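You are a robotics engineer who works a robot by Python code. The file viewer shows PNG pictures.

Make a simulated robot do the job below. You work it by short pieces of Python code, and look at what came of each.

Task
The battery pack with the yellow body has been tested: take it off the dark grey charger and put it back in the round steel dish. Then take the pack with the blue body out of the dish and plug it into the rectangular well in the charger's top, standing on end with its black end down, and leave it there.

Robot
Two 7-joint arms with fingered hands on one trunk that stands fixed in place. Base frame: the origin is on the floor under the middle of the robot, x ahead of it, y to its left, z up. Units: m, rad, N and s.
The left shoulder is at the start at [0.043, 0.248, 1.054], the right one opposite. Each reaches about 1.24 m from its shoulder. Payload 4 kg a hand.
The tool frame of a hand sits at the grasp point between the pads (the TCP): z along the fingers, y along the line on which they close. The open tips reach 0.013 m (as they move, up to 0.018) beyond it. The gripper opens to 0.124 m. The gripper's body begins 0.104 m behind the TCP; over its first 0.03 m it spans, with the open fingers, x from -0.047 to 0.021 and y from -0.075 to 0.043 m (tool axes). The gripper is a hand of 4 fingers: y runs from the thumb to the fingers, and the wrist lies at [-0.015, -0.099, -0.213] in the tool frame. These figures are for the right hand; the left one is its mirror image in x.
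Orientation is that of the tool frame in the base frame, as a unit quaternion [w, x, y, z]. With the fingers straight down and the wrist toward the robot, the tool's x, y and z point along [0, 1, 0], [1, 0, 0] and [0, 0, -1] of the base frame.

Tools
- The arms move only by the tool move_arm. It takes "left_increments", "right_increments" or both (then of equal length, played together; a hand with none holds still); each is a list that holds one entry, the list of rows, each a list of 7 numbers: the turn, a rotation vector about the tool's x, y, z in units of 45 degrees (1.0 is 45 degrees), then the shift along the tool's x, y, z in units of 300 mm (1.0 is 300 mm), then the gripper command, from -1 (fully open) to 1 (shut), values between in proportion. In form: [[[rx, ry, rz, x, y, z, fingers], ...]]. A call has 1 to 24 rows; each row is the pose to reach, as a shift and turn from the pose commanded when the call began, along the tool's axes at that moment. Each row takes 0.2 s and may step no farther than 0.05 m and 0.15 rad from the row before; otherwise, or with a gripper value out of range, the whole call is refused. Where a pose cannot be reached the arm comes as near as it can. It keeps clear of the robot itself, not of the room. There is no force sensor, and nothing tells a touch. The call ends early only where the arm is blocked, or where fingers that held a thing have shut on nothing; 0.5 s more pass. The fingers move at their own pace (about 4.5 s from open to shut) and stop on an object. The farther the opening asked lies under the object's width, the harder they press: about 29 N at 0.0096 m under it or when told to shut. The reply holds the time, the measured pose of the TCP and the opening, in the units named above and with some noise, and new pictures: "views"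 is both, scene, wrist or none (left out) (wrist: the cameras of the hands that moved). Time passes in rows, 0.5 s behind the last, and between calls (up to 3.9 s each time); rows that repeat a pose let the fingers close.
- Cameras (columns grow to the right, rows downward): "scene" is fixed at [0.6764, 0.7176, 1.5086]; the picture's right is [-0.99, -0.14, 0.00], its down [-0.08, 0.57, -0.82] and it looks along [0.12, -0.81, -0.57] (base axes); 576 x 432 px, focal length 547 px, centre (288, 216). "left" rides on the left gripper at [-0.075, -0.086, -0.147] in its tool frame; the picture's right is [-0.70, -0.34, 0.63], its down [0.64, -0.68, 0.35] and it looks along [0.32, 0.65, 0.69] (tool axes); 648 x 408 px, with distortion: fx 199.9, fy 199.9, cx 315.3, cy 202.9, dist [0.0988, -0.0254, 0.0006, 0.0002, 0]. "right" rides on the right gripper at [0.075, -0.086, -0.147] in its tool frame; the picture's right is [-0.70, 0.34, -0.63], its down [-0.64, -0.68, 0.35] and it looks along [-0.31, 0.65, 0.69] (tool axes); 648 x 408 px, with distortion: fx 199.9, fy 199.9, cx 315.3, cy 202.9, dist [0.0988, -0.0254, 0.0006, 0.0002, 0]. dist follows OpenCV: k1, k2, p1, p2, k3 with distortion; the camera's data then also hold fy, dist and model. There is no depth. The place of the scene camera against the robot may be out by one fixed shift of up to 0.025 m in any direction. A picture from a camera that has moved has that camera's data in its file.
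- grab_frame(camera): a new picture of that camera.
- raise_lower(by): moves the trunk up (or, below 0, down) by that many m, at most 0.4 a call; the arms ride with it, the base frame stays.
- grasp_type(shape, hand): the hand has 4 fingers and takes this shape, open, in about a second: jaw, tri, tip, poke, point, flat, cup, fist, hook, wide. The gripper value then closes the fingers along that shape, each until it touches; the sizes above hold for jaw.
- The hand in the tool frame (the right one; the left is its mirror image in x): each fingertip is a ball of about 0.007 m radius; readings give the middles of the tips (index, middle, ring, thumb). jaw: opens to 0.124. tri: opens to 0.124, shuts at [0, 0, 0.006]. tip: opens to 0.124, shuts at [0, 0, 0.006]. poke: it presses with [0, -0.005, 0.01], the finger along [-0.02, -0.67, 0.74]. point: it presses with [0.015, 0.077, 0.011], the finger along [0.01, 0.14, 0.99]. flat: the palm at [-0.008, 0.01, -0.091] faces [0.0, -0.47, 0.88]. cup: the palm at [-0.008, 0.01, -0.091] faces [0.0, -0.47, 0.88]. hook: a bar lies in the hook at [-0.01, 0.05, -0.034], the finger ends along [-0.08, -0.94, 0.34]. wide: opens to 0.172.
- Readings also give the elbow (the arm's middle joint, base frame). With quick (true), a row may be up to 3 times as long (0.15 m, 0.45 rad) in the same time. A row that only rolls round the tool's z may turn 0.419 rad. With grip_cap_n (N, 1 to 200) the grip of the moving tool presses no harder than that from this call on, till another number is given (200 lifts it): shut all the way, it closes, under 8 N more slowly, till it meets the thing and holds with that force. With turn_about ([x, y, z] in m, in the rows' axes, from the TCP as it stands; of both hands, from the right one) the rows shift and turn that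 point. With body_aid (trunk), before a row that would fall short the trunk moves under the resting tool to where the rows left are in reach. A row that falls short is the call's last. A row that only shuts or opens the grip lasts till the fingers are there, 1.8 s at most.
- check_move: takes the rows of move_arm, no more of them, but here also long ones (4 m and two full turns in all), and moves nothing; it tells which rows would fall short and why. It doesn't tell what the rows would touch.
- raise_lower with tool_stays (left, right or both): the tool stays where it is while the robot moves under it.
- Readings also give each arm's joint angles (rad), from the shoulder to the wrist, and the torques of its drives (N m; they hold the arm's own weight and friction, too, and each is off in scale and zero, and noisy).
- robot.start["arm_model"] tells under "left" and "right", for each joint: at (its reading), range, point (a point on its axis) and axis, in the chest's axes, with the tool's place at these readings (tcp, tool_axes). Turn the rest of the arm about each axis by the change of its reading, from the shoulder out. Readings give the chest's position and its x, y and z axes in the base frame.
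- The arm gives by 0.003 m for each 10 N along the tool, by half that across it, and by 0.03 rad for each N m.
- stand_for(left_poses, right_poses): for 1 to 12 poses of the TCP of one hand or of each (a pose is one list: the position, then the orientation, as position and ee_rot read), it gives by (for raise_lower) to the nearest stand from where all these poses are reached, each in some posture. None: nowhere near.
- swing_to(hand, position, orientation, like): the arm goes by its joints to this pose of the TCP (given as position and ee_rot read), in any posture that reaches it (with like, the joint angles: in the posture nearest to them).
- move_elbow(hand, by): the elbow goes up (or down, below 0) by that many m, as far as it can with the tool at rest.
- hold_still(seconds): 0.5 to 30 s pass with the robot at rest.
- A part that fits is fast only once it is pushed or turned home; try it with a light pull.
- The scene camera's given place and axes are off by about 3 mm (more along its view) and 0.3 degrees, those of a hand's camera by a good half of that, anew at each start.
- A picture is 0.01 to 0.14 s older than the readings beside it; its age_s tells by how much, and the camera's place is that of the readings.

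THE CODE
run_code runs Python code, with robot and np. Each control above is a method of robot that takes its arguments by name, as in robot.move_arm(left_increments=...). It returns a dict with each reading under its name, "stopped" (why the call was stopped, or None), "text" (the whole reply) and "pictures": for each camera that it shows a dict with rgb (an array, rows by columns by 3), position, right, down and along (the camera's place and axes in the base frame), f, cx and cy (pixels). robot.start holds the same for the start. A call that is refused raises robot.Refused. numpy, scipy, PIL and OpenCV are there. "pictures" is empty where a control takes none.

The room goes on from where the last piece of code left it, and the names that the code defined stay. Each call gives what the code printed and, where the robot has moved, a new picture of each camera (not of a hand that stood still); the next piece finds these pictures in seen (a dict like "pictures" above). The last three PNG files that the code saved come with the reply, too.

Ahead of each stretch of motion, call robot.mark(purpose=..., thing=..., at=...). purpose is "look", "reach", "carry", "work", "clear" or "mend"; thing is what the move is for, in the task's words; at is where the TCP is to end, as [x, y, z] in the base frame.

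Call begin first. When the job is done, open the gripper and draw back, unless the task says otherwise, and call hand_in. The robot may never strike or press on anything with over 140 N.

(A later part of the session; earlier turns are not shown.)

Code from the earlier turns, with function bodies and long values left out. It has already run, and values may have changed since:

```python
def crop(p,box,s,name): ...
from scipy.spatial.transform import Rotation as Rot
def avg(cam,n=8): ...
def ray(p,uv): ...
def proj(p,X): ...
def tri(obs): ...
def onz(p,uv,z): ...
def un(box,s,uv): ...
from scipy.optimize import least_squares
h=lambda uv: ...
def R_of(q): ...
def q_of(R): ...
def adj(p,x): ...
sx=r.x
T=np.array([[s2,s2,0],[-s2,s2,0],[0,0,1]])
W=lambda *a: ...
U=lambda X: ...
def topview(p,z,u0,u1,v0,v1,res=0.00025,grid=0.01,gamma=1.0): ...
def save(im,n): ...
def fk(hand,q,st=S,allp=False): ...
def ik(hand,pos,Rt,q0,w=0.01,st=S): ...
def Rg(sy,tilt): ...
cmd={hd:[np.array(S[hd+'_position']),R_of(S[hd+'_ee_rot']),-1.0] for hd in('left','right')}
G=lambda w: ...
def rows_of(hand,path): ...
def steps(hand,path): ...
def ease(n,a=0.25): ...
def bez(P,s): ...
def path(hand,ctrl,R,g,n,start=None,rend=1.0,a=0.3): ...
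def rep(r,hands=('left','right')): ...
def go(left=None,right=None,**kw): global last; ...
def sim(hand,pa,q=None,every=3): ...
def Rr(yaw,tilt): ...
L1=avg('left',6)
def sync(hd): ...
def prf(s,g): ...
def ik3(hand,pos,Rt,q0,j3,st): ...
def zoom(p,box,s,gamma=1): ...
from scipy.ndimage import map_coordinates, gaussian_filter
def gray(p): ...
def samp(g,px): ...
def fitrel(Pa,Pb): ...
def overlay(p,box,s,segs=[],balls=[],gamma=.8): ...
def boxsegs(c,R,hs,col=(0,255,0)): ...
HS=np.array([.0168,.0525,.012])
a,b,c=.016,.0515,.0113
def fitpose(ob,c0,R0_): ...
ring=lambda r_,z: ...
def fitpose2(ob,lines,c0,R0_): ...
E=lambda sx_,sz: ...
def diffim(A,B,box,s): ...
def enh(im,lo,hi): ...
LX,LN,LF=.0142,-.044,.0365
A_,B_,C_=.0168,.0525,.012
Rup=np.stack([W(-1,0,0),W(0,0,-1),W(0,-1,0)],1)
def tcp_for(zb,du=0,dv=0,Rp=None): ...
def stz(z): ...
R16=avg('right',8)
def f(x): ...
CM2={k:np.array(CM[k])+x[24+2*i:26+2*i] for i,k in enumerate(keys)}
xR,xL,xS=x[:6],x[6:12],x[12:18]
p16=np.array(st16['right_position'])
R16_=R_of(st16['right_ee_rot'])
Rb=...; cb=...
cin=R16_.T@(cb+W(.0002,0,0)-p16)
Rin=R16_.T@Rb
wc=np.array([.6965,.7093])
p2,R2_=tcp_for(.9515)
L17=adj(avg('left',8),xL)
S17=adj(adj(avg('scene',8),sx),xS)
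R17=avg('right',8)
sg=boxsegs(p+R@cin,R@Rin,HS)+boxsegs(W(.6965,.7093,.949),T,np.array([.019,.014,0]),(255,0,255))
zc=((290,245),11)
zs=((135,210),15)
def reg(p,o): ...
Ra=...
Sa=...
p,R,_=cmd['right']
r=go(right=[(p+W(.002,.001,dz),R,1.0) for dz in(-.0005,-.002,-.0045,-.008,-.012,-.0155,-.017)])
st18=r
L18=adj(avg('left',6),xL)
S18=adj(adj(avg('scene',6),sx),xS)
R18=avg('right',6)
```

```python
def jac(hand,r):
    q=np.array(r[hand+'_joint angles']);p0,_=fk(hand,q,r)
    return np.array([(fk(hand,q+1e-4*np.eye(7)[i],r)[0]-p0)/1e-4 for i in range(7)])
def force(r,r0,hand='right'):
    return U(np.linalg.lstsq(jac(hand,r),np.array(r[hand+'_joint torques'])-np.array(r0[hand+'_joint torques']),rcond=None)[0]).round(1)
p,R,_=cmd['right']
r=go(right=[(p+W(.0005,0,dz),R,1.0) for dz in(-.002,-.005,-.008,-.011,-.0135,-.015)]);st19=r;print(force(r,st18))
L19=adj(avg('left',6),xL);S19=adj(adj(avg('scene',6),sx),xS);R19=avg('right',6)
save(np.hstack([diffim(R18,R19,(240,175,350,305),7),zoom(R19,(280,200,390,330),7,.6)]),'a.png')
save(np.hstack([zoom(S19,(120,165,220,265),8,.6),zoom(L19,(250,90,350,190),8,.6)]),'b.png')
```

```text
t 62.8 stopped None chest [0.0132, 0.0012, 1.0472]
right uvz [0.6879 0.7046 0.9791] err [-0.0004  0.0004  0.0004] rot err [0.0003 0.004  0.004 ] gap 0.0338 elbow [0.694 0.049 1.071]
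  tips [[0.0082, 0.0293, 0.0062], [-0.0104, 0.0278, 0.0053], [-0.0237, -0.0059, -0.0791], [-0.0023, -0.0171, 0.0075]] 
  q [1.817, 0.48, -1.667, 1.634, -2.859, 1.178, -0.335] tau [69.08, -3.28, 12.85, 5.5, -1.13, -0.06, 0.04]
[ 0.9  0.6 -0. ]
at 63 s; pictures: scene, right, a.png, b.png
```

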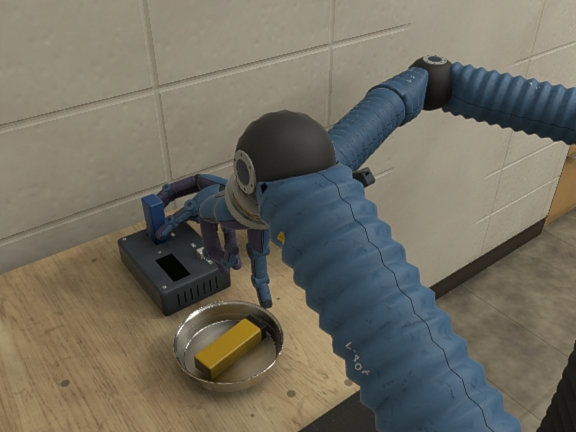

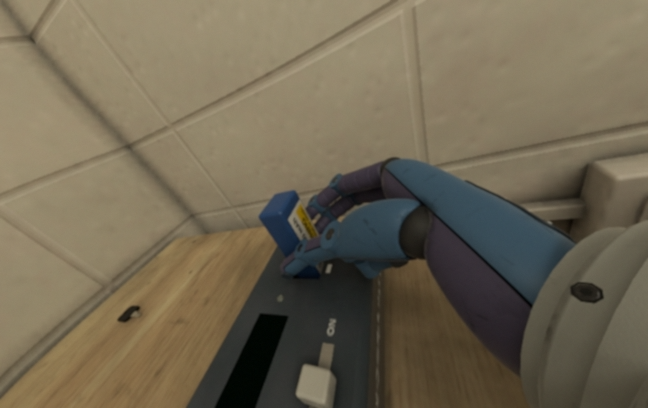

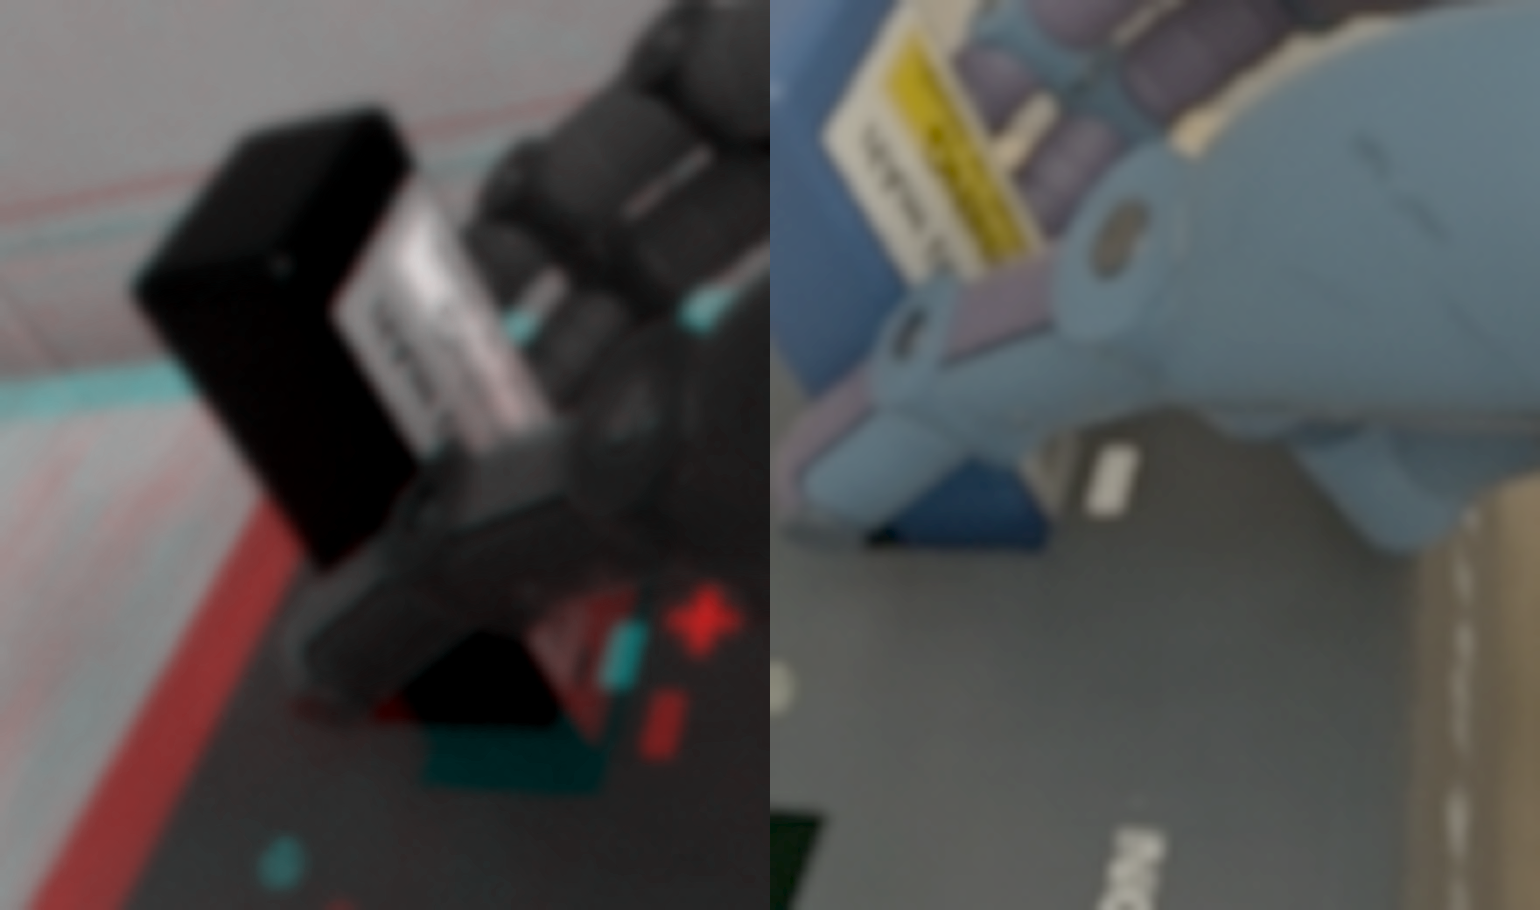

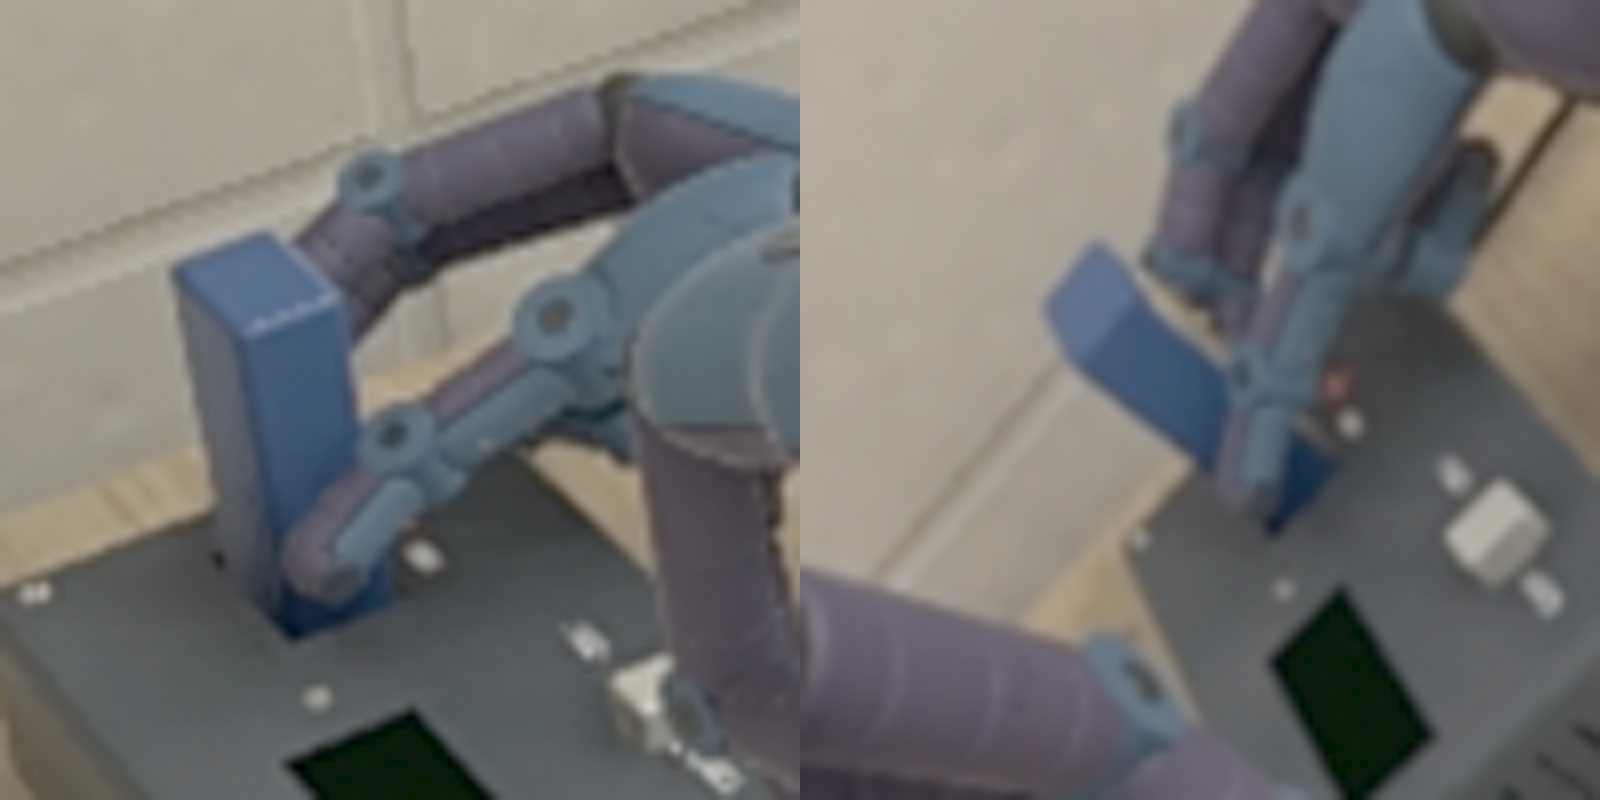

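```python
Xk,e=tri([(adj(R19,xR),un((280,200),7,(1405-770,497))),(L19,un((250,90),8,(1437-800,266)))]);print('ring knuckle',U(Xk),e)
def top_shift(Sa_,Sb_):
    ga,gb=[gaussian_filter((s['rgb'][...,0].astype(float)-s['rgb'][...,2]),.6) for s in(Sa_,Sb_)]
    xs=np.arange(144,152,1.);out=[]
    for g in(ga,gb):
        ys=[]
        for x_ in xs:
            col=g[170:215,int(x_)];hi=np.median(col[:8]);lo=col.min();th=(hi+lo)/2;i=np.argmax(col<th);ys.append(170+i-1+(col[i-1]-th)/(col[i-1]-col[i]))
        out.append(np.mean(ys))
    return out
print(top_shift(S18,S19))
if Xk[2]>0.965:
    p,R,_=cmd['right']
    r=go(right=[(p+W(0,0,dz),R,1.0) for dz in(-.0015,-.0035,-.005,-.006)]);st20=r;print(force(r,st19))
    L20=adj(avg('left',6),xL);S20=adj(adj(avg('scene',6),sx),xS);R20=avg('right',6);print(top_shift(S19,S20))
    save(np.hstack([diffim(R19,R20,(240,175,350,305),7),zoom(R20,(280,200,390,330),7,.6)]),'a.png')
    save(np.hstack([zoom(S20,(120,165,220,265),8,.6),zoom(L20,(250,90,350,190),8,.6)]),'b.png')
```

```text
ring knuckle [0.6692 0.6434 0.9729] [0.0019, 0.0019]
[np.float64(186.83257868056137), np.float64(195.08780912093863)]
t 63.8 stopped None chest [0.0122, 0.0022, 1.047]
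right uvz [0.6877 0.7031 0.976 ] err [-0.0007 -0.0012  0.0033] rot err [ 0.002  -0.0004  0.0013] gap 0.034 elbow [0.692 0.048 1.077]
  tips [[0.0082, 0.0286, 0.0058], [-0.0104, 0.0278, 0.0053], [-0.0237, -0.0059, -0.0791], [-0.0007, -0.017, 0.0085]] 
  q [1.831, 0.478, -1.693, 1.634, -2.862, 1.175, -0.312] tau [55.99, -3.85, 7.92, 5.49, 0.74, 0.04, -0.47]
[  1.1   3.3 -12.1]
[np.float64(195.08780912093863), np.float64(195.23589813565548)]
at 64 s; pictures: scene, a.png, b.png
```

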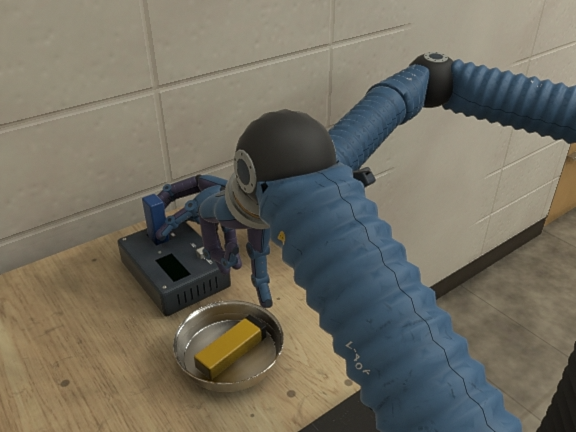

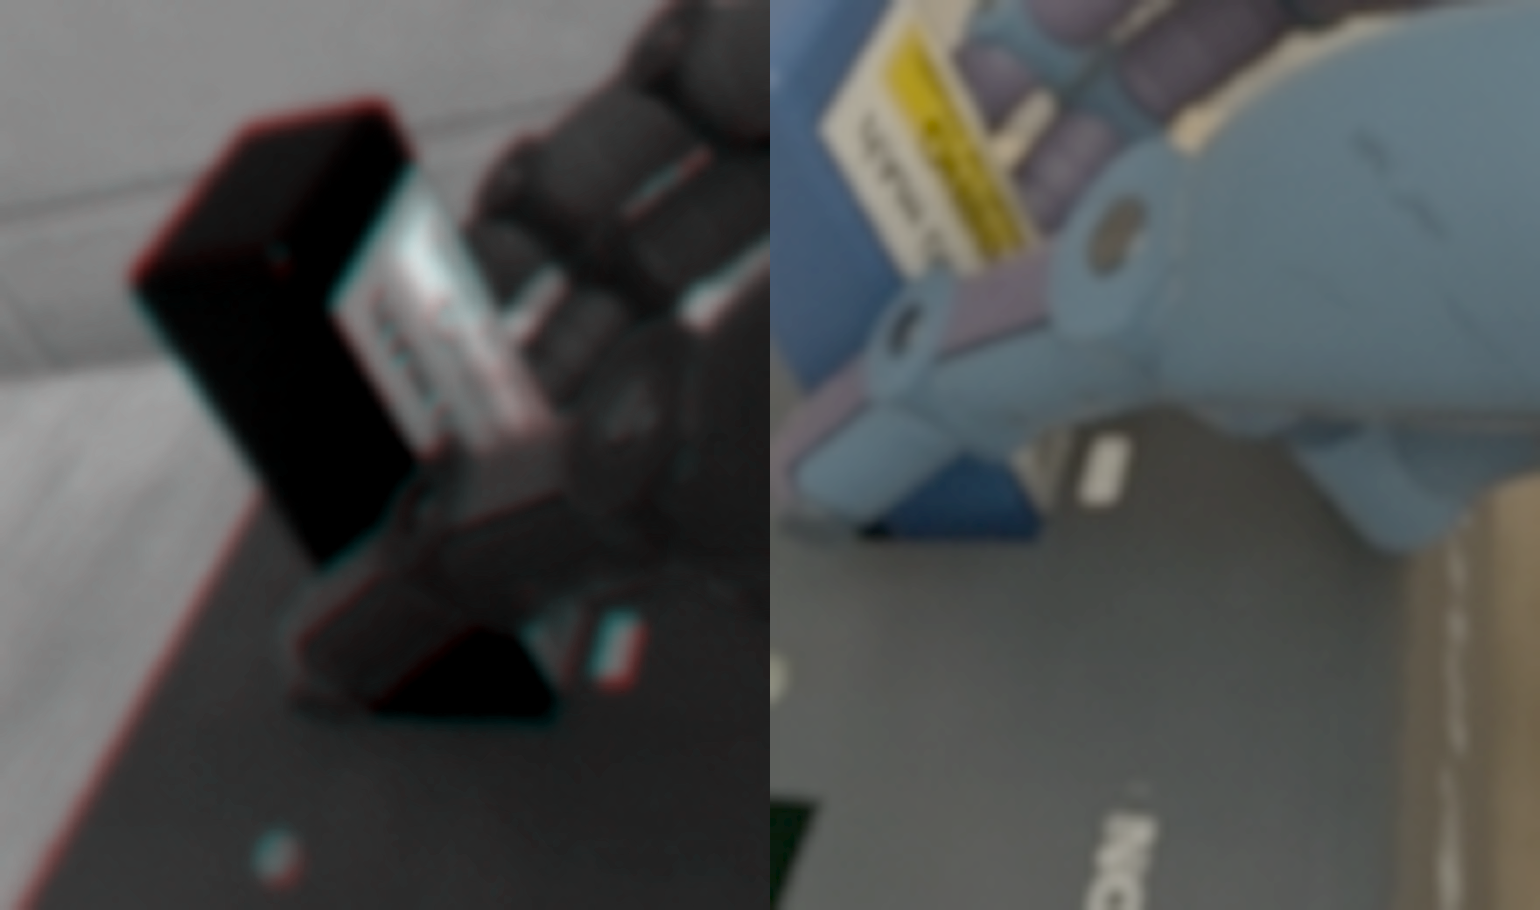

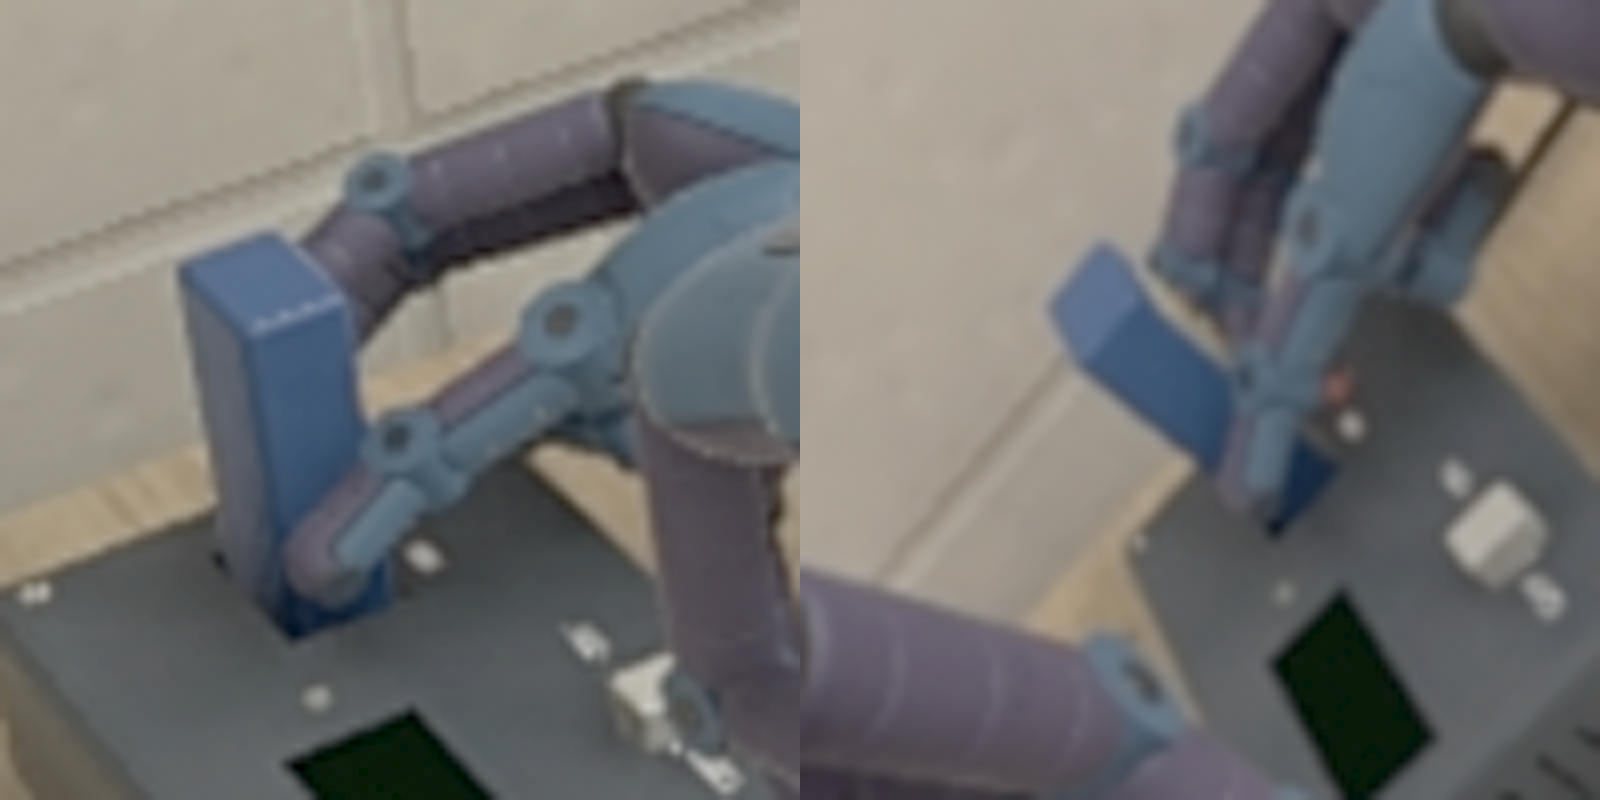

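```python
p,R,_=cmd['right']
r=go(right=[(p+W(0,.0007,dz),R,1.0) for dz in(-.0015,-.003,-.0045,-.005)]);st21=r;print(force(r,st19))
L21=adj(avg('left',6),xL);S21=adj(adj(avg('scene',6),sx),xS);R21=avg('right',6);print(top_shift(S20,S21))
save(np.hstack([diffim(R20,R21,(240,175,350,305),7),zoom(R21,(270,200,380,330),7,.6)]),'a.png')
save(np.hstack([zoom(S21,(120,165,220,265),8,.6),zoom(L21,(250,90,350,190),8,.6)]),'b.png')
```

```text
t 65.0 stopped None chest [0.0125, 0.0014, 1.0471]
right uvz [0.687  0.7029 0.9752] err [-0.0014 -0.002   0.0075] rot err [ 0.0051 -0.0069  0.0013] gap 0.0344 elbow [0.691 0.053 1.08 ]
  tips [[0.009, 0.0293, 0.0064], [-0.0088, 0.0287, 0.0057], [-0.0237, -0.0059, -0.0791], [0.002, -0.0142, 0.0099]] 
  q [1.841, 0.475, -1.714, 1.634, -2.866, 1.171, -0.297] tau [46.5, -4.68, 4.16, 5.8, 2.32, 0.02, -0.86]
[  1.7   6.  -21. ]
[np.float64(195.23589813565548), np.float64(195.20827393993457)]
at 65 s; pictures: scene, a.png, b.png
```

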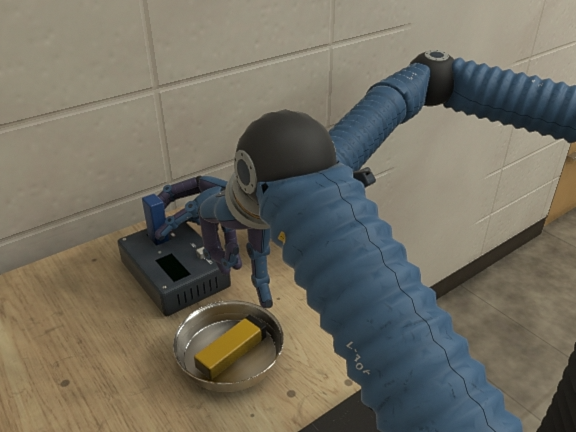

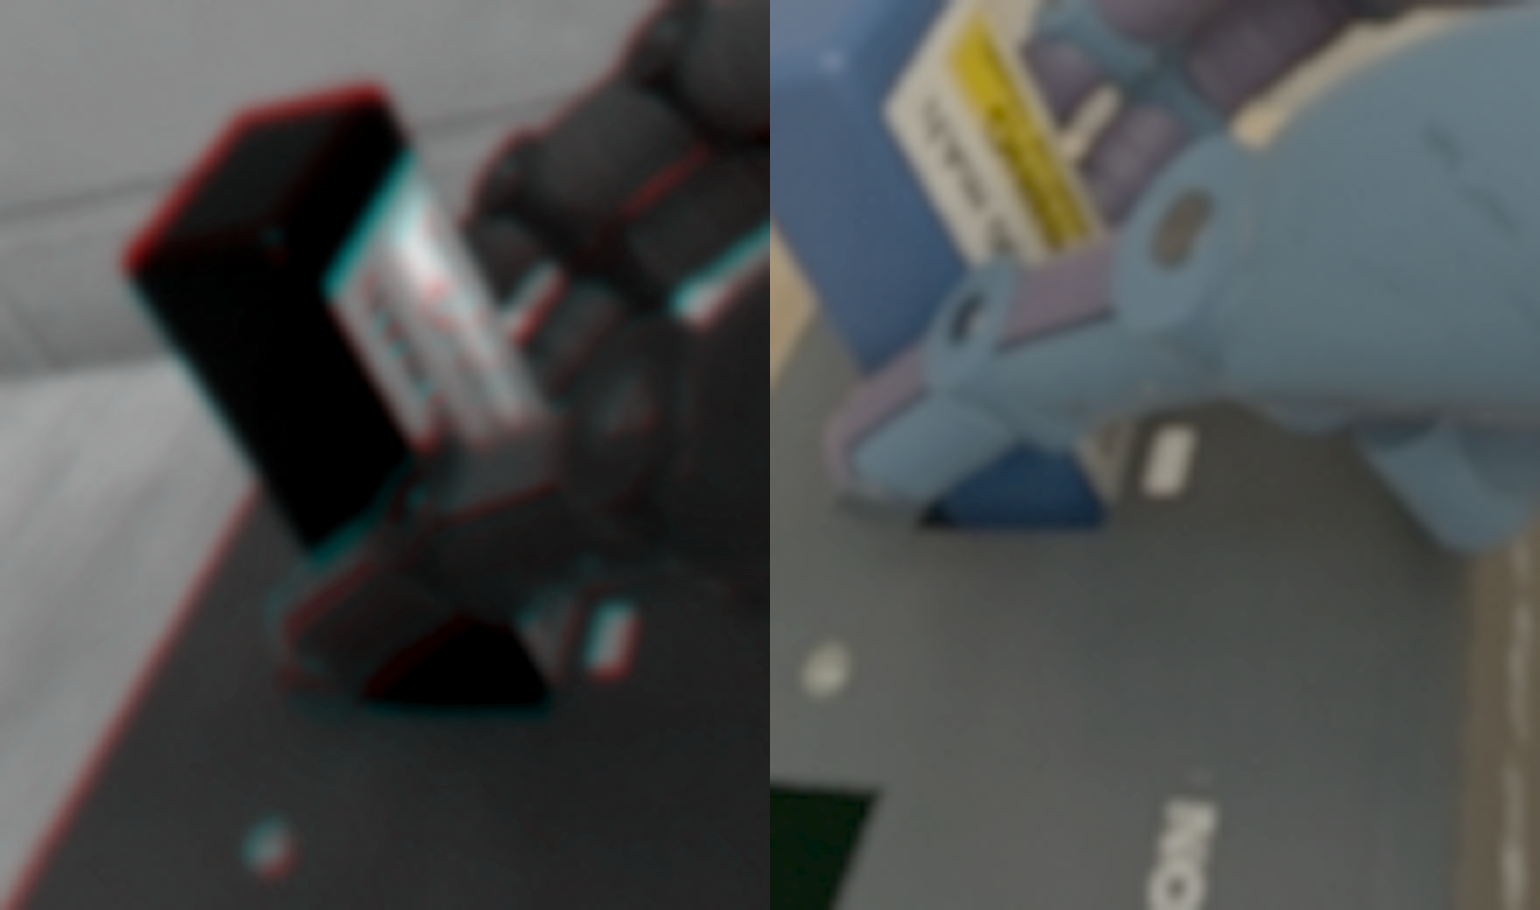

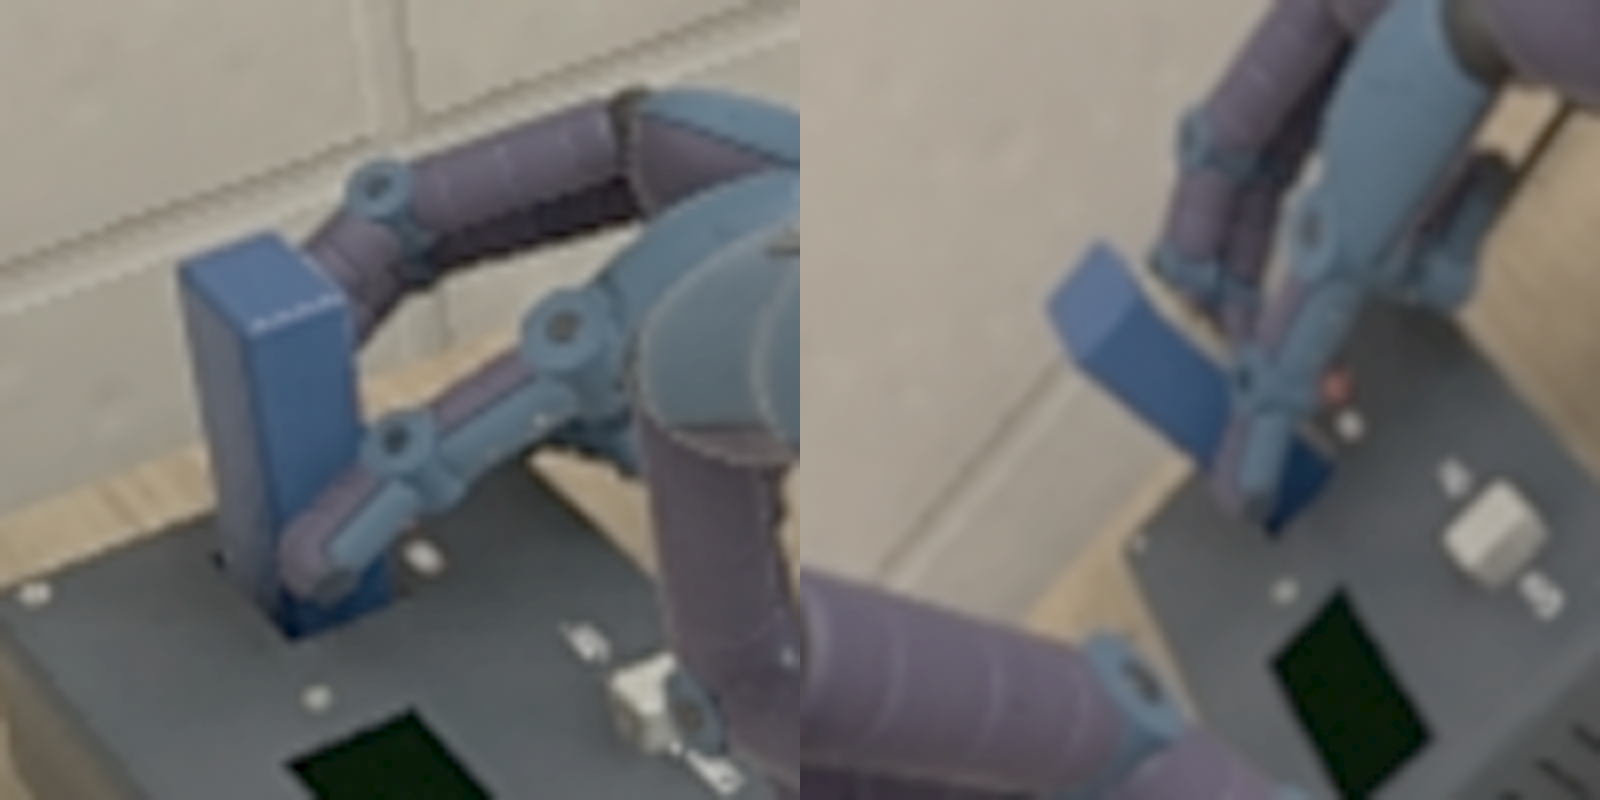

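```python
p,R,_=cmd['right']
r=go(right=[(p+W(0,-.0007*min(1,dz/.006),dz),R,1.0) for dz in(.003,.007,.0105,.0125,.0138)]);st22=r;print(force(r,st19))
L22=adj(avg('left',6),xL);S22=adj(adj(avg('scene',6),sx),xS);R22=avg('right',6);print(top_shift(S21,S22))
save(np.hstack([diffim(R19,R22,(240,175,350,305),7),zoom(R22,(270,200,380,330),7,.6)]),'a.png')
save(np.hstack([zoom(S22,(120,165,220,265),8,.6),zoom(L22,(250,90,350,190),8,.6)]),'b.png')
```

```text
t 66.3 stopped None chest [0.0136, 0.0016, 1.0462]
right uvz [0.6875 0.7049 0.9823] err [-0.0009  0.0007  0.0008] rot err [-0.0014  0.0025 -0.0003] gap 0.0344 elbow [0.692 0.047 1.085]
  tips [[0.009, 0.0293, 0.0064], [-0.0088, 0.0287, 0.0057], [-0.0237, -0.0059, -0.0791], [-0.0005, -0.0144, 0.008]] 
  q [1.85, 0.476, -1.705, 1.634, -2.84, 1.171, -0.311] tau [69.87, -3.16, 13.12, 4.39, -1.14, -0.07, 0.03]
[1.5 2.4 0.5]
[np.float64(195.20827393993457), np.float64(192.4285006748275)]
at 66 s; pictures: scene, right, a.png, b.png
```

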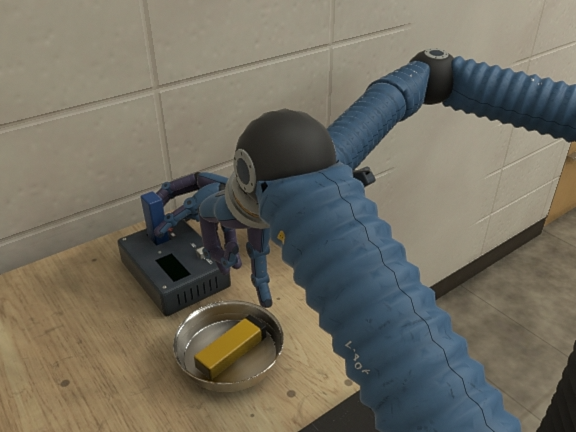

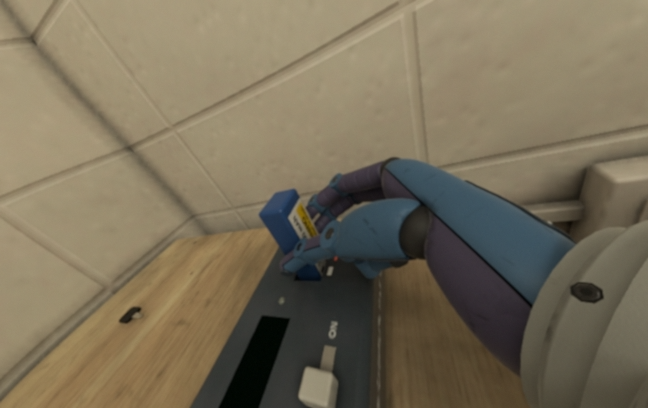

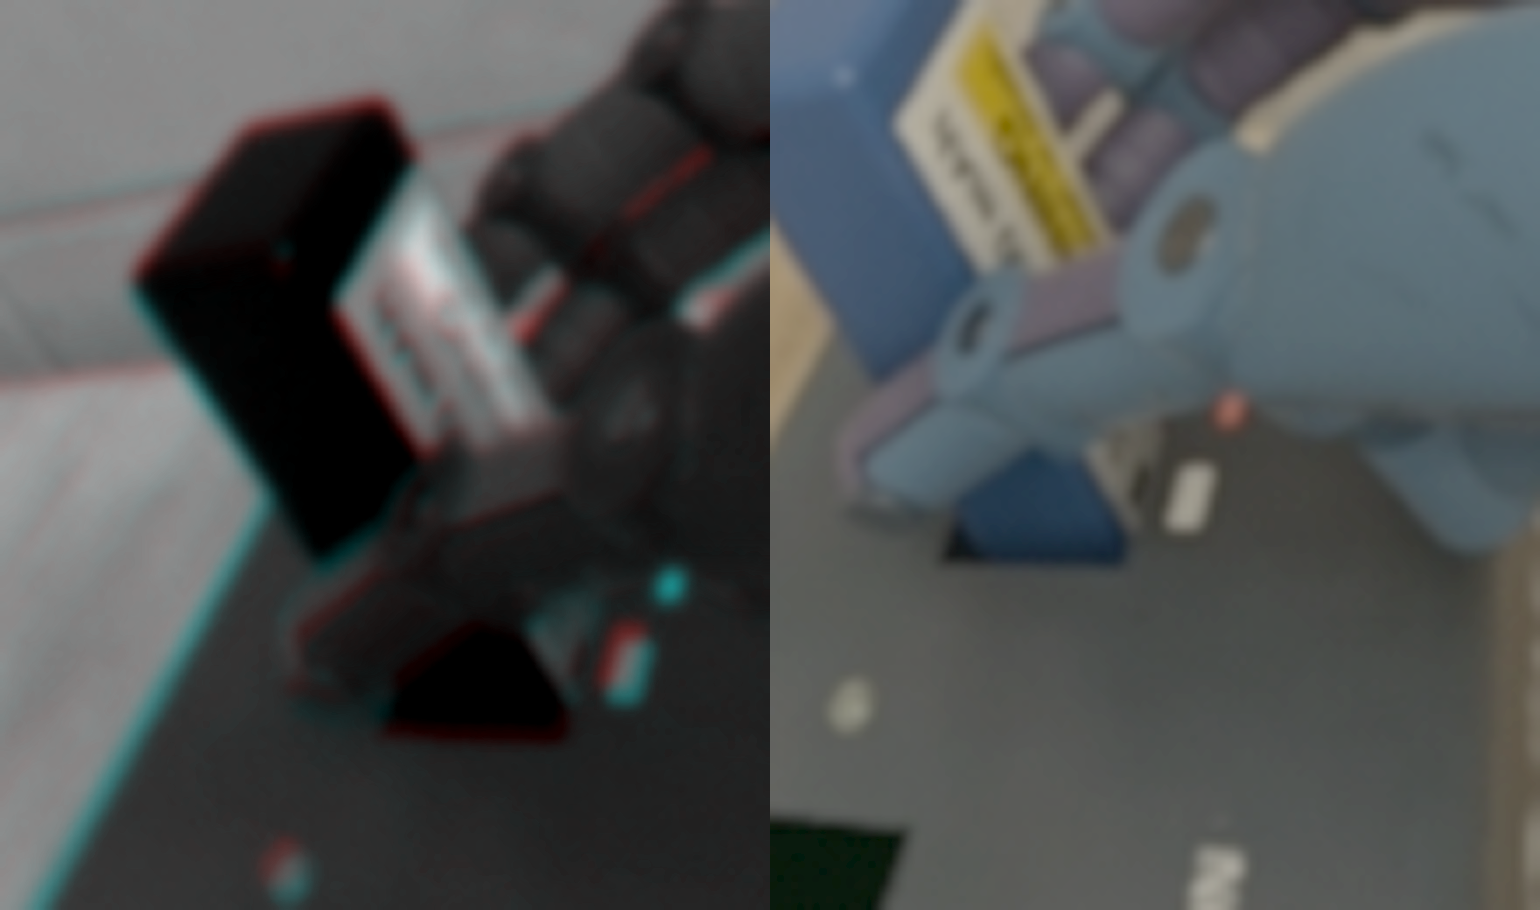

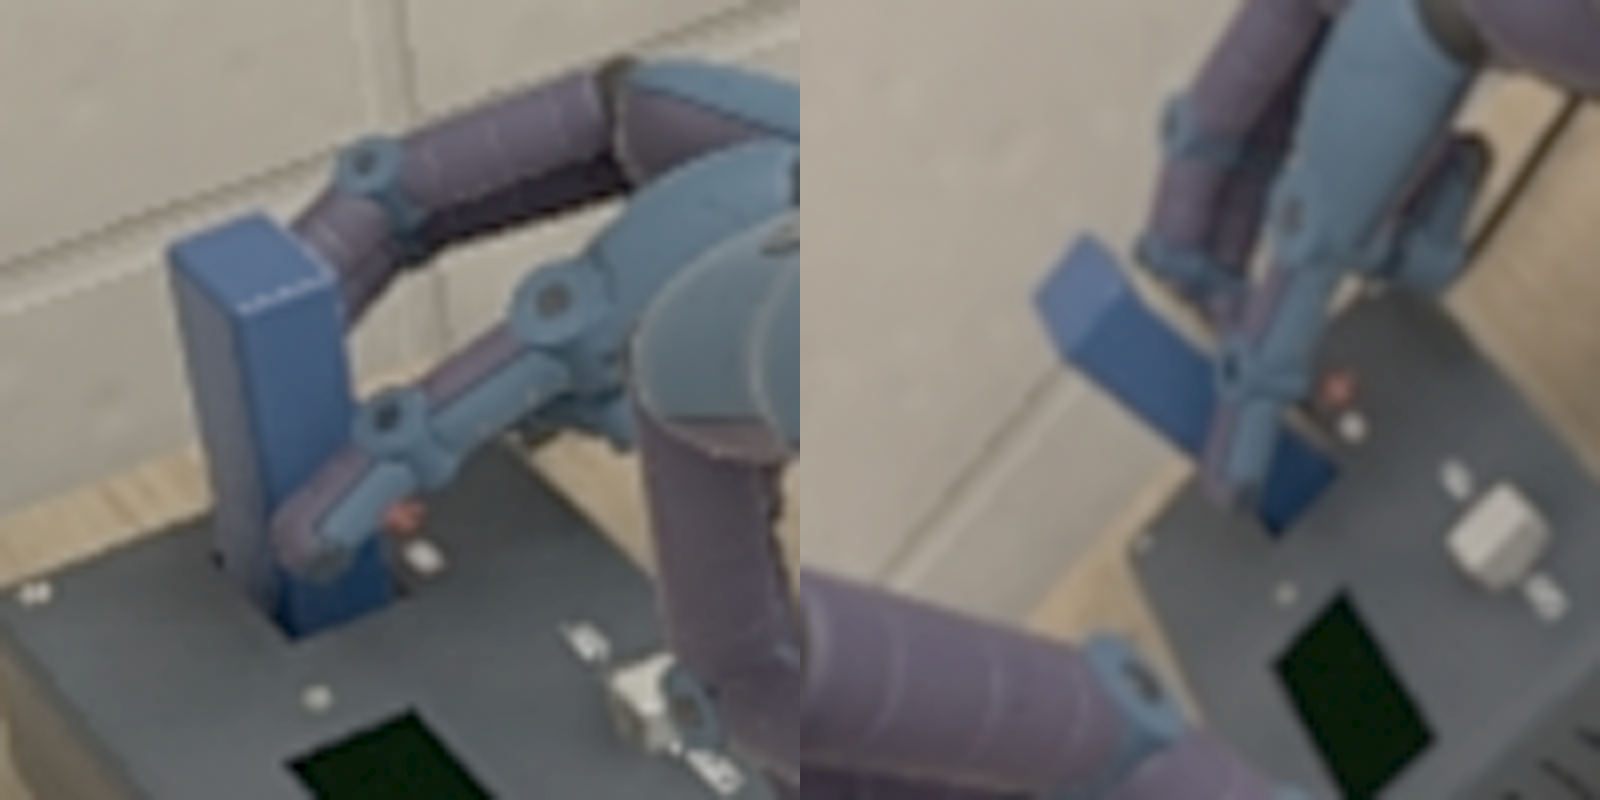

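```python
zs=((120,165),8);zl=((250,90),8);zr2=((240,175),7)
TOP=[(-a,-b,-c),(-a,-b,c),(a,-b,c),(a,-b,-c)]
res={}
for nm,st,Sx,Lx,Rx,ss,ll,rr2,reg_ in [
 ('pressed',st21,S21,L21,R21,[(178,264),(272,229),(347,292),(249,332)],[(1047,311),(1101,238),(1139,286),(1078,366)],[(122,264),(238,113),(379,82),(412,150),(323,290)],dict(led=(827,668),minus=(1170,460),wFL=(914,529),dNR=(884,791))),
 ('pulled',st22,S22,L22,R22,[(166,247),(259,210),(337,274),(238,311)],[(1032,300),(1087,229),(1124,276),(1064,356)],[(134,273),(247,120),(386,92),(421,160),(336,299)],dict(led=(850,702),minus=(1189,497),wFL=(940,564),dNR=(912,829)))]:
    Rq=reg(adj(Rx,xR),{k:un((270,200),7,(v[0]-770,v[1])) for k,v in reg_.items()})
    o=[(Sx,un(*zs,u_),m) for u_,m in zip(ss,TOP)]+[(Lx,un(*zl,(u_[0]-800,u_[1])),m) for u_,m in zip(ll,TOP)]+[(Rq,un(*zr2,u_),m) for u_,m in zip(rr2,[(a,-b,-c),(-a,-b,-c),(-a,-b,c),(-LX,LN,C_),(LX,LN,C_)])]
    p=np.array(st['right_position']);R=R_of(st['right_ee_rot'])
    ln=[(Sx,un(*zs,(220,545) if nm=='pressed' else(216,545)),*E(-1,-1)),(Rq,un((270,200),7,(955-770,522) if nm=='pressed' else(985-770,556)),*E(1,-1))]
    c_,R_=fitpose2(o,ln,p+R@cin,R@Rin);res[nm]=(c_,R_)
    print(nm,'bottom',U(c_+R_[:,1]*B_),'top',U(c_-R_[:,1]*B_),np.degrees(U(Rot.from_matrix(R_@Rup.T).as_rotvec())))
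    print([R_.T@(p+R@np.array(t)-c_) for t in st['right_fingertips']])
ims=[]
for p,lo,hi in ((L1,0,25),(adj(R16,xR),0,30)):
    cx,cy_=proj(p,W(*wc,.949))[0].astype(int);box=(cx-22,cy_-22,cx+22,cy_+22)
    q=dict(p);q['rgb']=enh(p['rgb'],lo,hi)
    off_=W(0,-.0012,0) if p is L1 else 0
    sg=boxsegs(W(*wc,.949-.015)+off_,T,np.array([.019,.014,.015]))+boxsegs(W(wc[0]+.008,wc[1],.919)+off_,T,np.array([.003,.004,0]),(255,0,255))
    ims.append(np.vstack([zoom(q,box,12),overlay(q,box,12,sg,gamma=1)]))
save(np.hstack(ims),'a.png')
```

```text
res [-0.3  0.3  0.7  0.3  0.4  0.9 -0.2  0.5 -0.7 -0.8 -0.1 -0.5 -0.3  0.4
 -0.5 -0.4 -0.4  0.6  0.   0.7  0.8  0.7 -0.5 -1.1  0.3 -1.  -0.1 -0.2]
pressed bottom [0.6981 0.7111 0.9177] top [0.698  0.7089 1.0226] [ 1.188  -0.0431  1.0489]
[array([-0.0183, -0.0142,  0.0013]), array([-0.0184,  0.0019,  0.0089]), array([ 0.0291, -0.0131,  0.0872]), array([ 0.0237, -0.0017, -0.005 ])]
res [-0.4  0.   0.7  0.1  0.1  0.5 -0.4  0.6 -0.4 -0.7 -0.  -0.7 -0.2  0.2
 -0.5 -0.6 -0.3  0.9  0.   1.   1.   0.6 -0.6 -1.2  0.1 -0.8 -0.3 -0.2]
pulled bottom [0.6996 0.7113 0.9219] top [0.7001 0.71   1.0269] [0.7133 0.2665 1.2719]
[array([-0.0171, -0.0168,  0.0001]), array([-0.0171, -0.0006,  0.0076]), array([ 0.0308, -0.0157,  0.0857]), array([ 0.0253, -0.0029, -0.0038])]
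at 66 s; pictures: a.png
```

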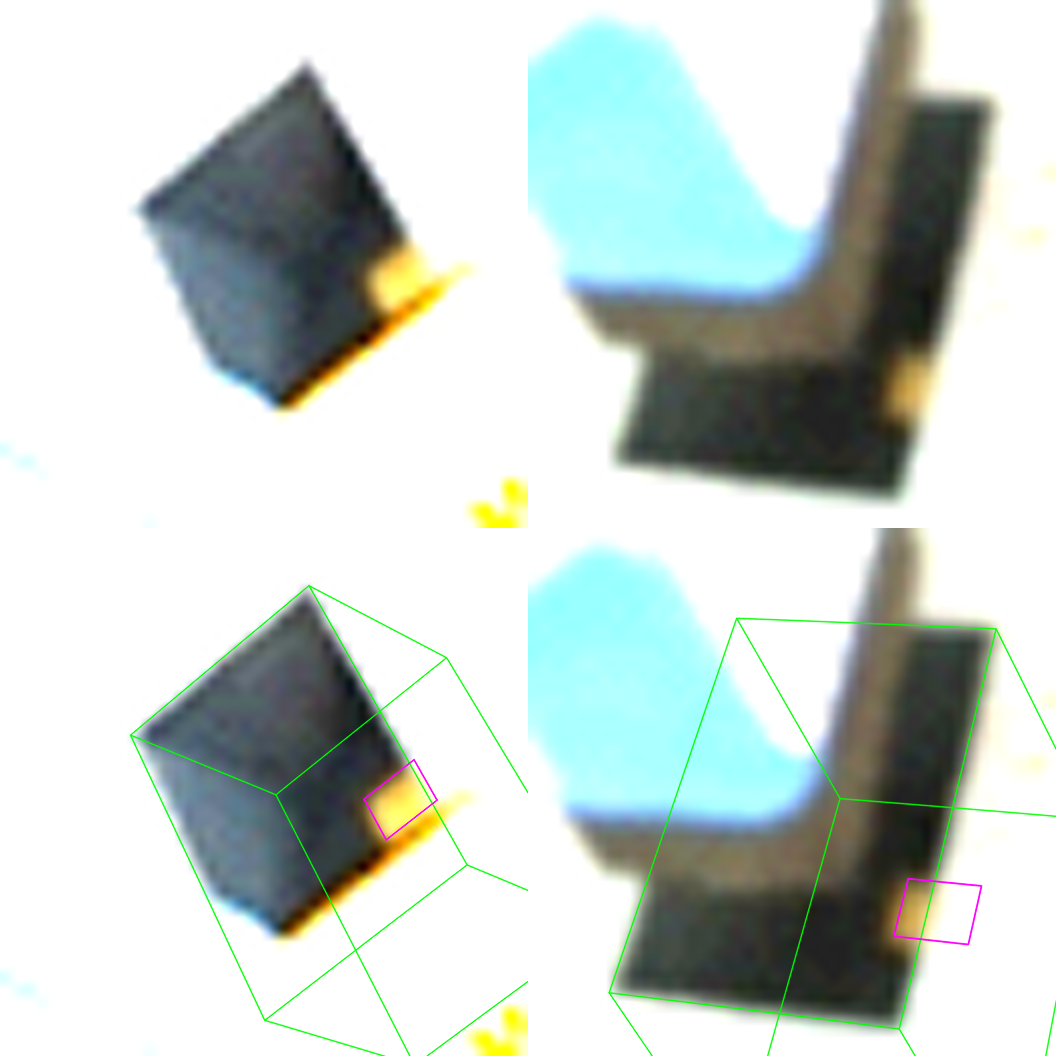

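```python
p,R,_=cmd['right']
robot.mark(purpose='work',thing='pack with the blue body',at=(p+W(-.001,0,.029)).tolist())
r=go(right=path('right',[p+W(-.001,0,.029)],None,1.0,6));st23=r;print(force(r,st19))
L23=adj(avg('left',6),xL);S23=adj(adj(avg('scene',8),sx),xS);R23=avg('right',8)
save(np.hstack([zoom(R23,(290,245,360,315),11,.55),zoom(R17,(290,245,360,315),11,.55)]),'a.png')
save(np.hstack([zoom(S23,(135,210,185,260),15,.55),zoom(S17,(135,210,185,260),15,.55)]),'b.png')
save(np.hstack([zoom(R23,(240,175,345,305),7,.8),zoom(S23,(120,150,220,280),7,.6)]),'c.png')
```

```text
t 67.8 stopped None chest [0.0137, 0.0016, 1.0457]
right uvz [0.6873 0.704  1.011 ] err [-0.0001 -0.0003  0.0005] rot err [-0.0014  0.0025 -0.0003] gap 0.0309 elbow [0.69  0.048 1.104]
  tips [[0.009, 0.0293, 0.0064], [-0.0088, 0.0287, 0.0057], [-0.0237, -0.0059, -0.0791], [0.001, -0.0151, 0.0087]] 
  q [1.89, 0.476, -1.702, 1.634, -2.796, 1.175, -0.332] tau [70.61, -4.58, 13.28, 3.82, -1.18, 0.03, 0.06]
[2.2 6.2 1. ]
at 68 s; pictures: scene, right, a.png, b.png, c.png
```

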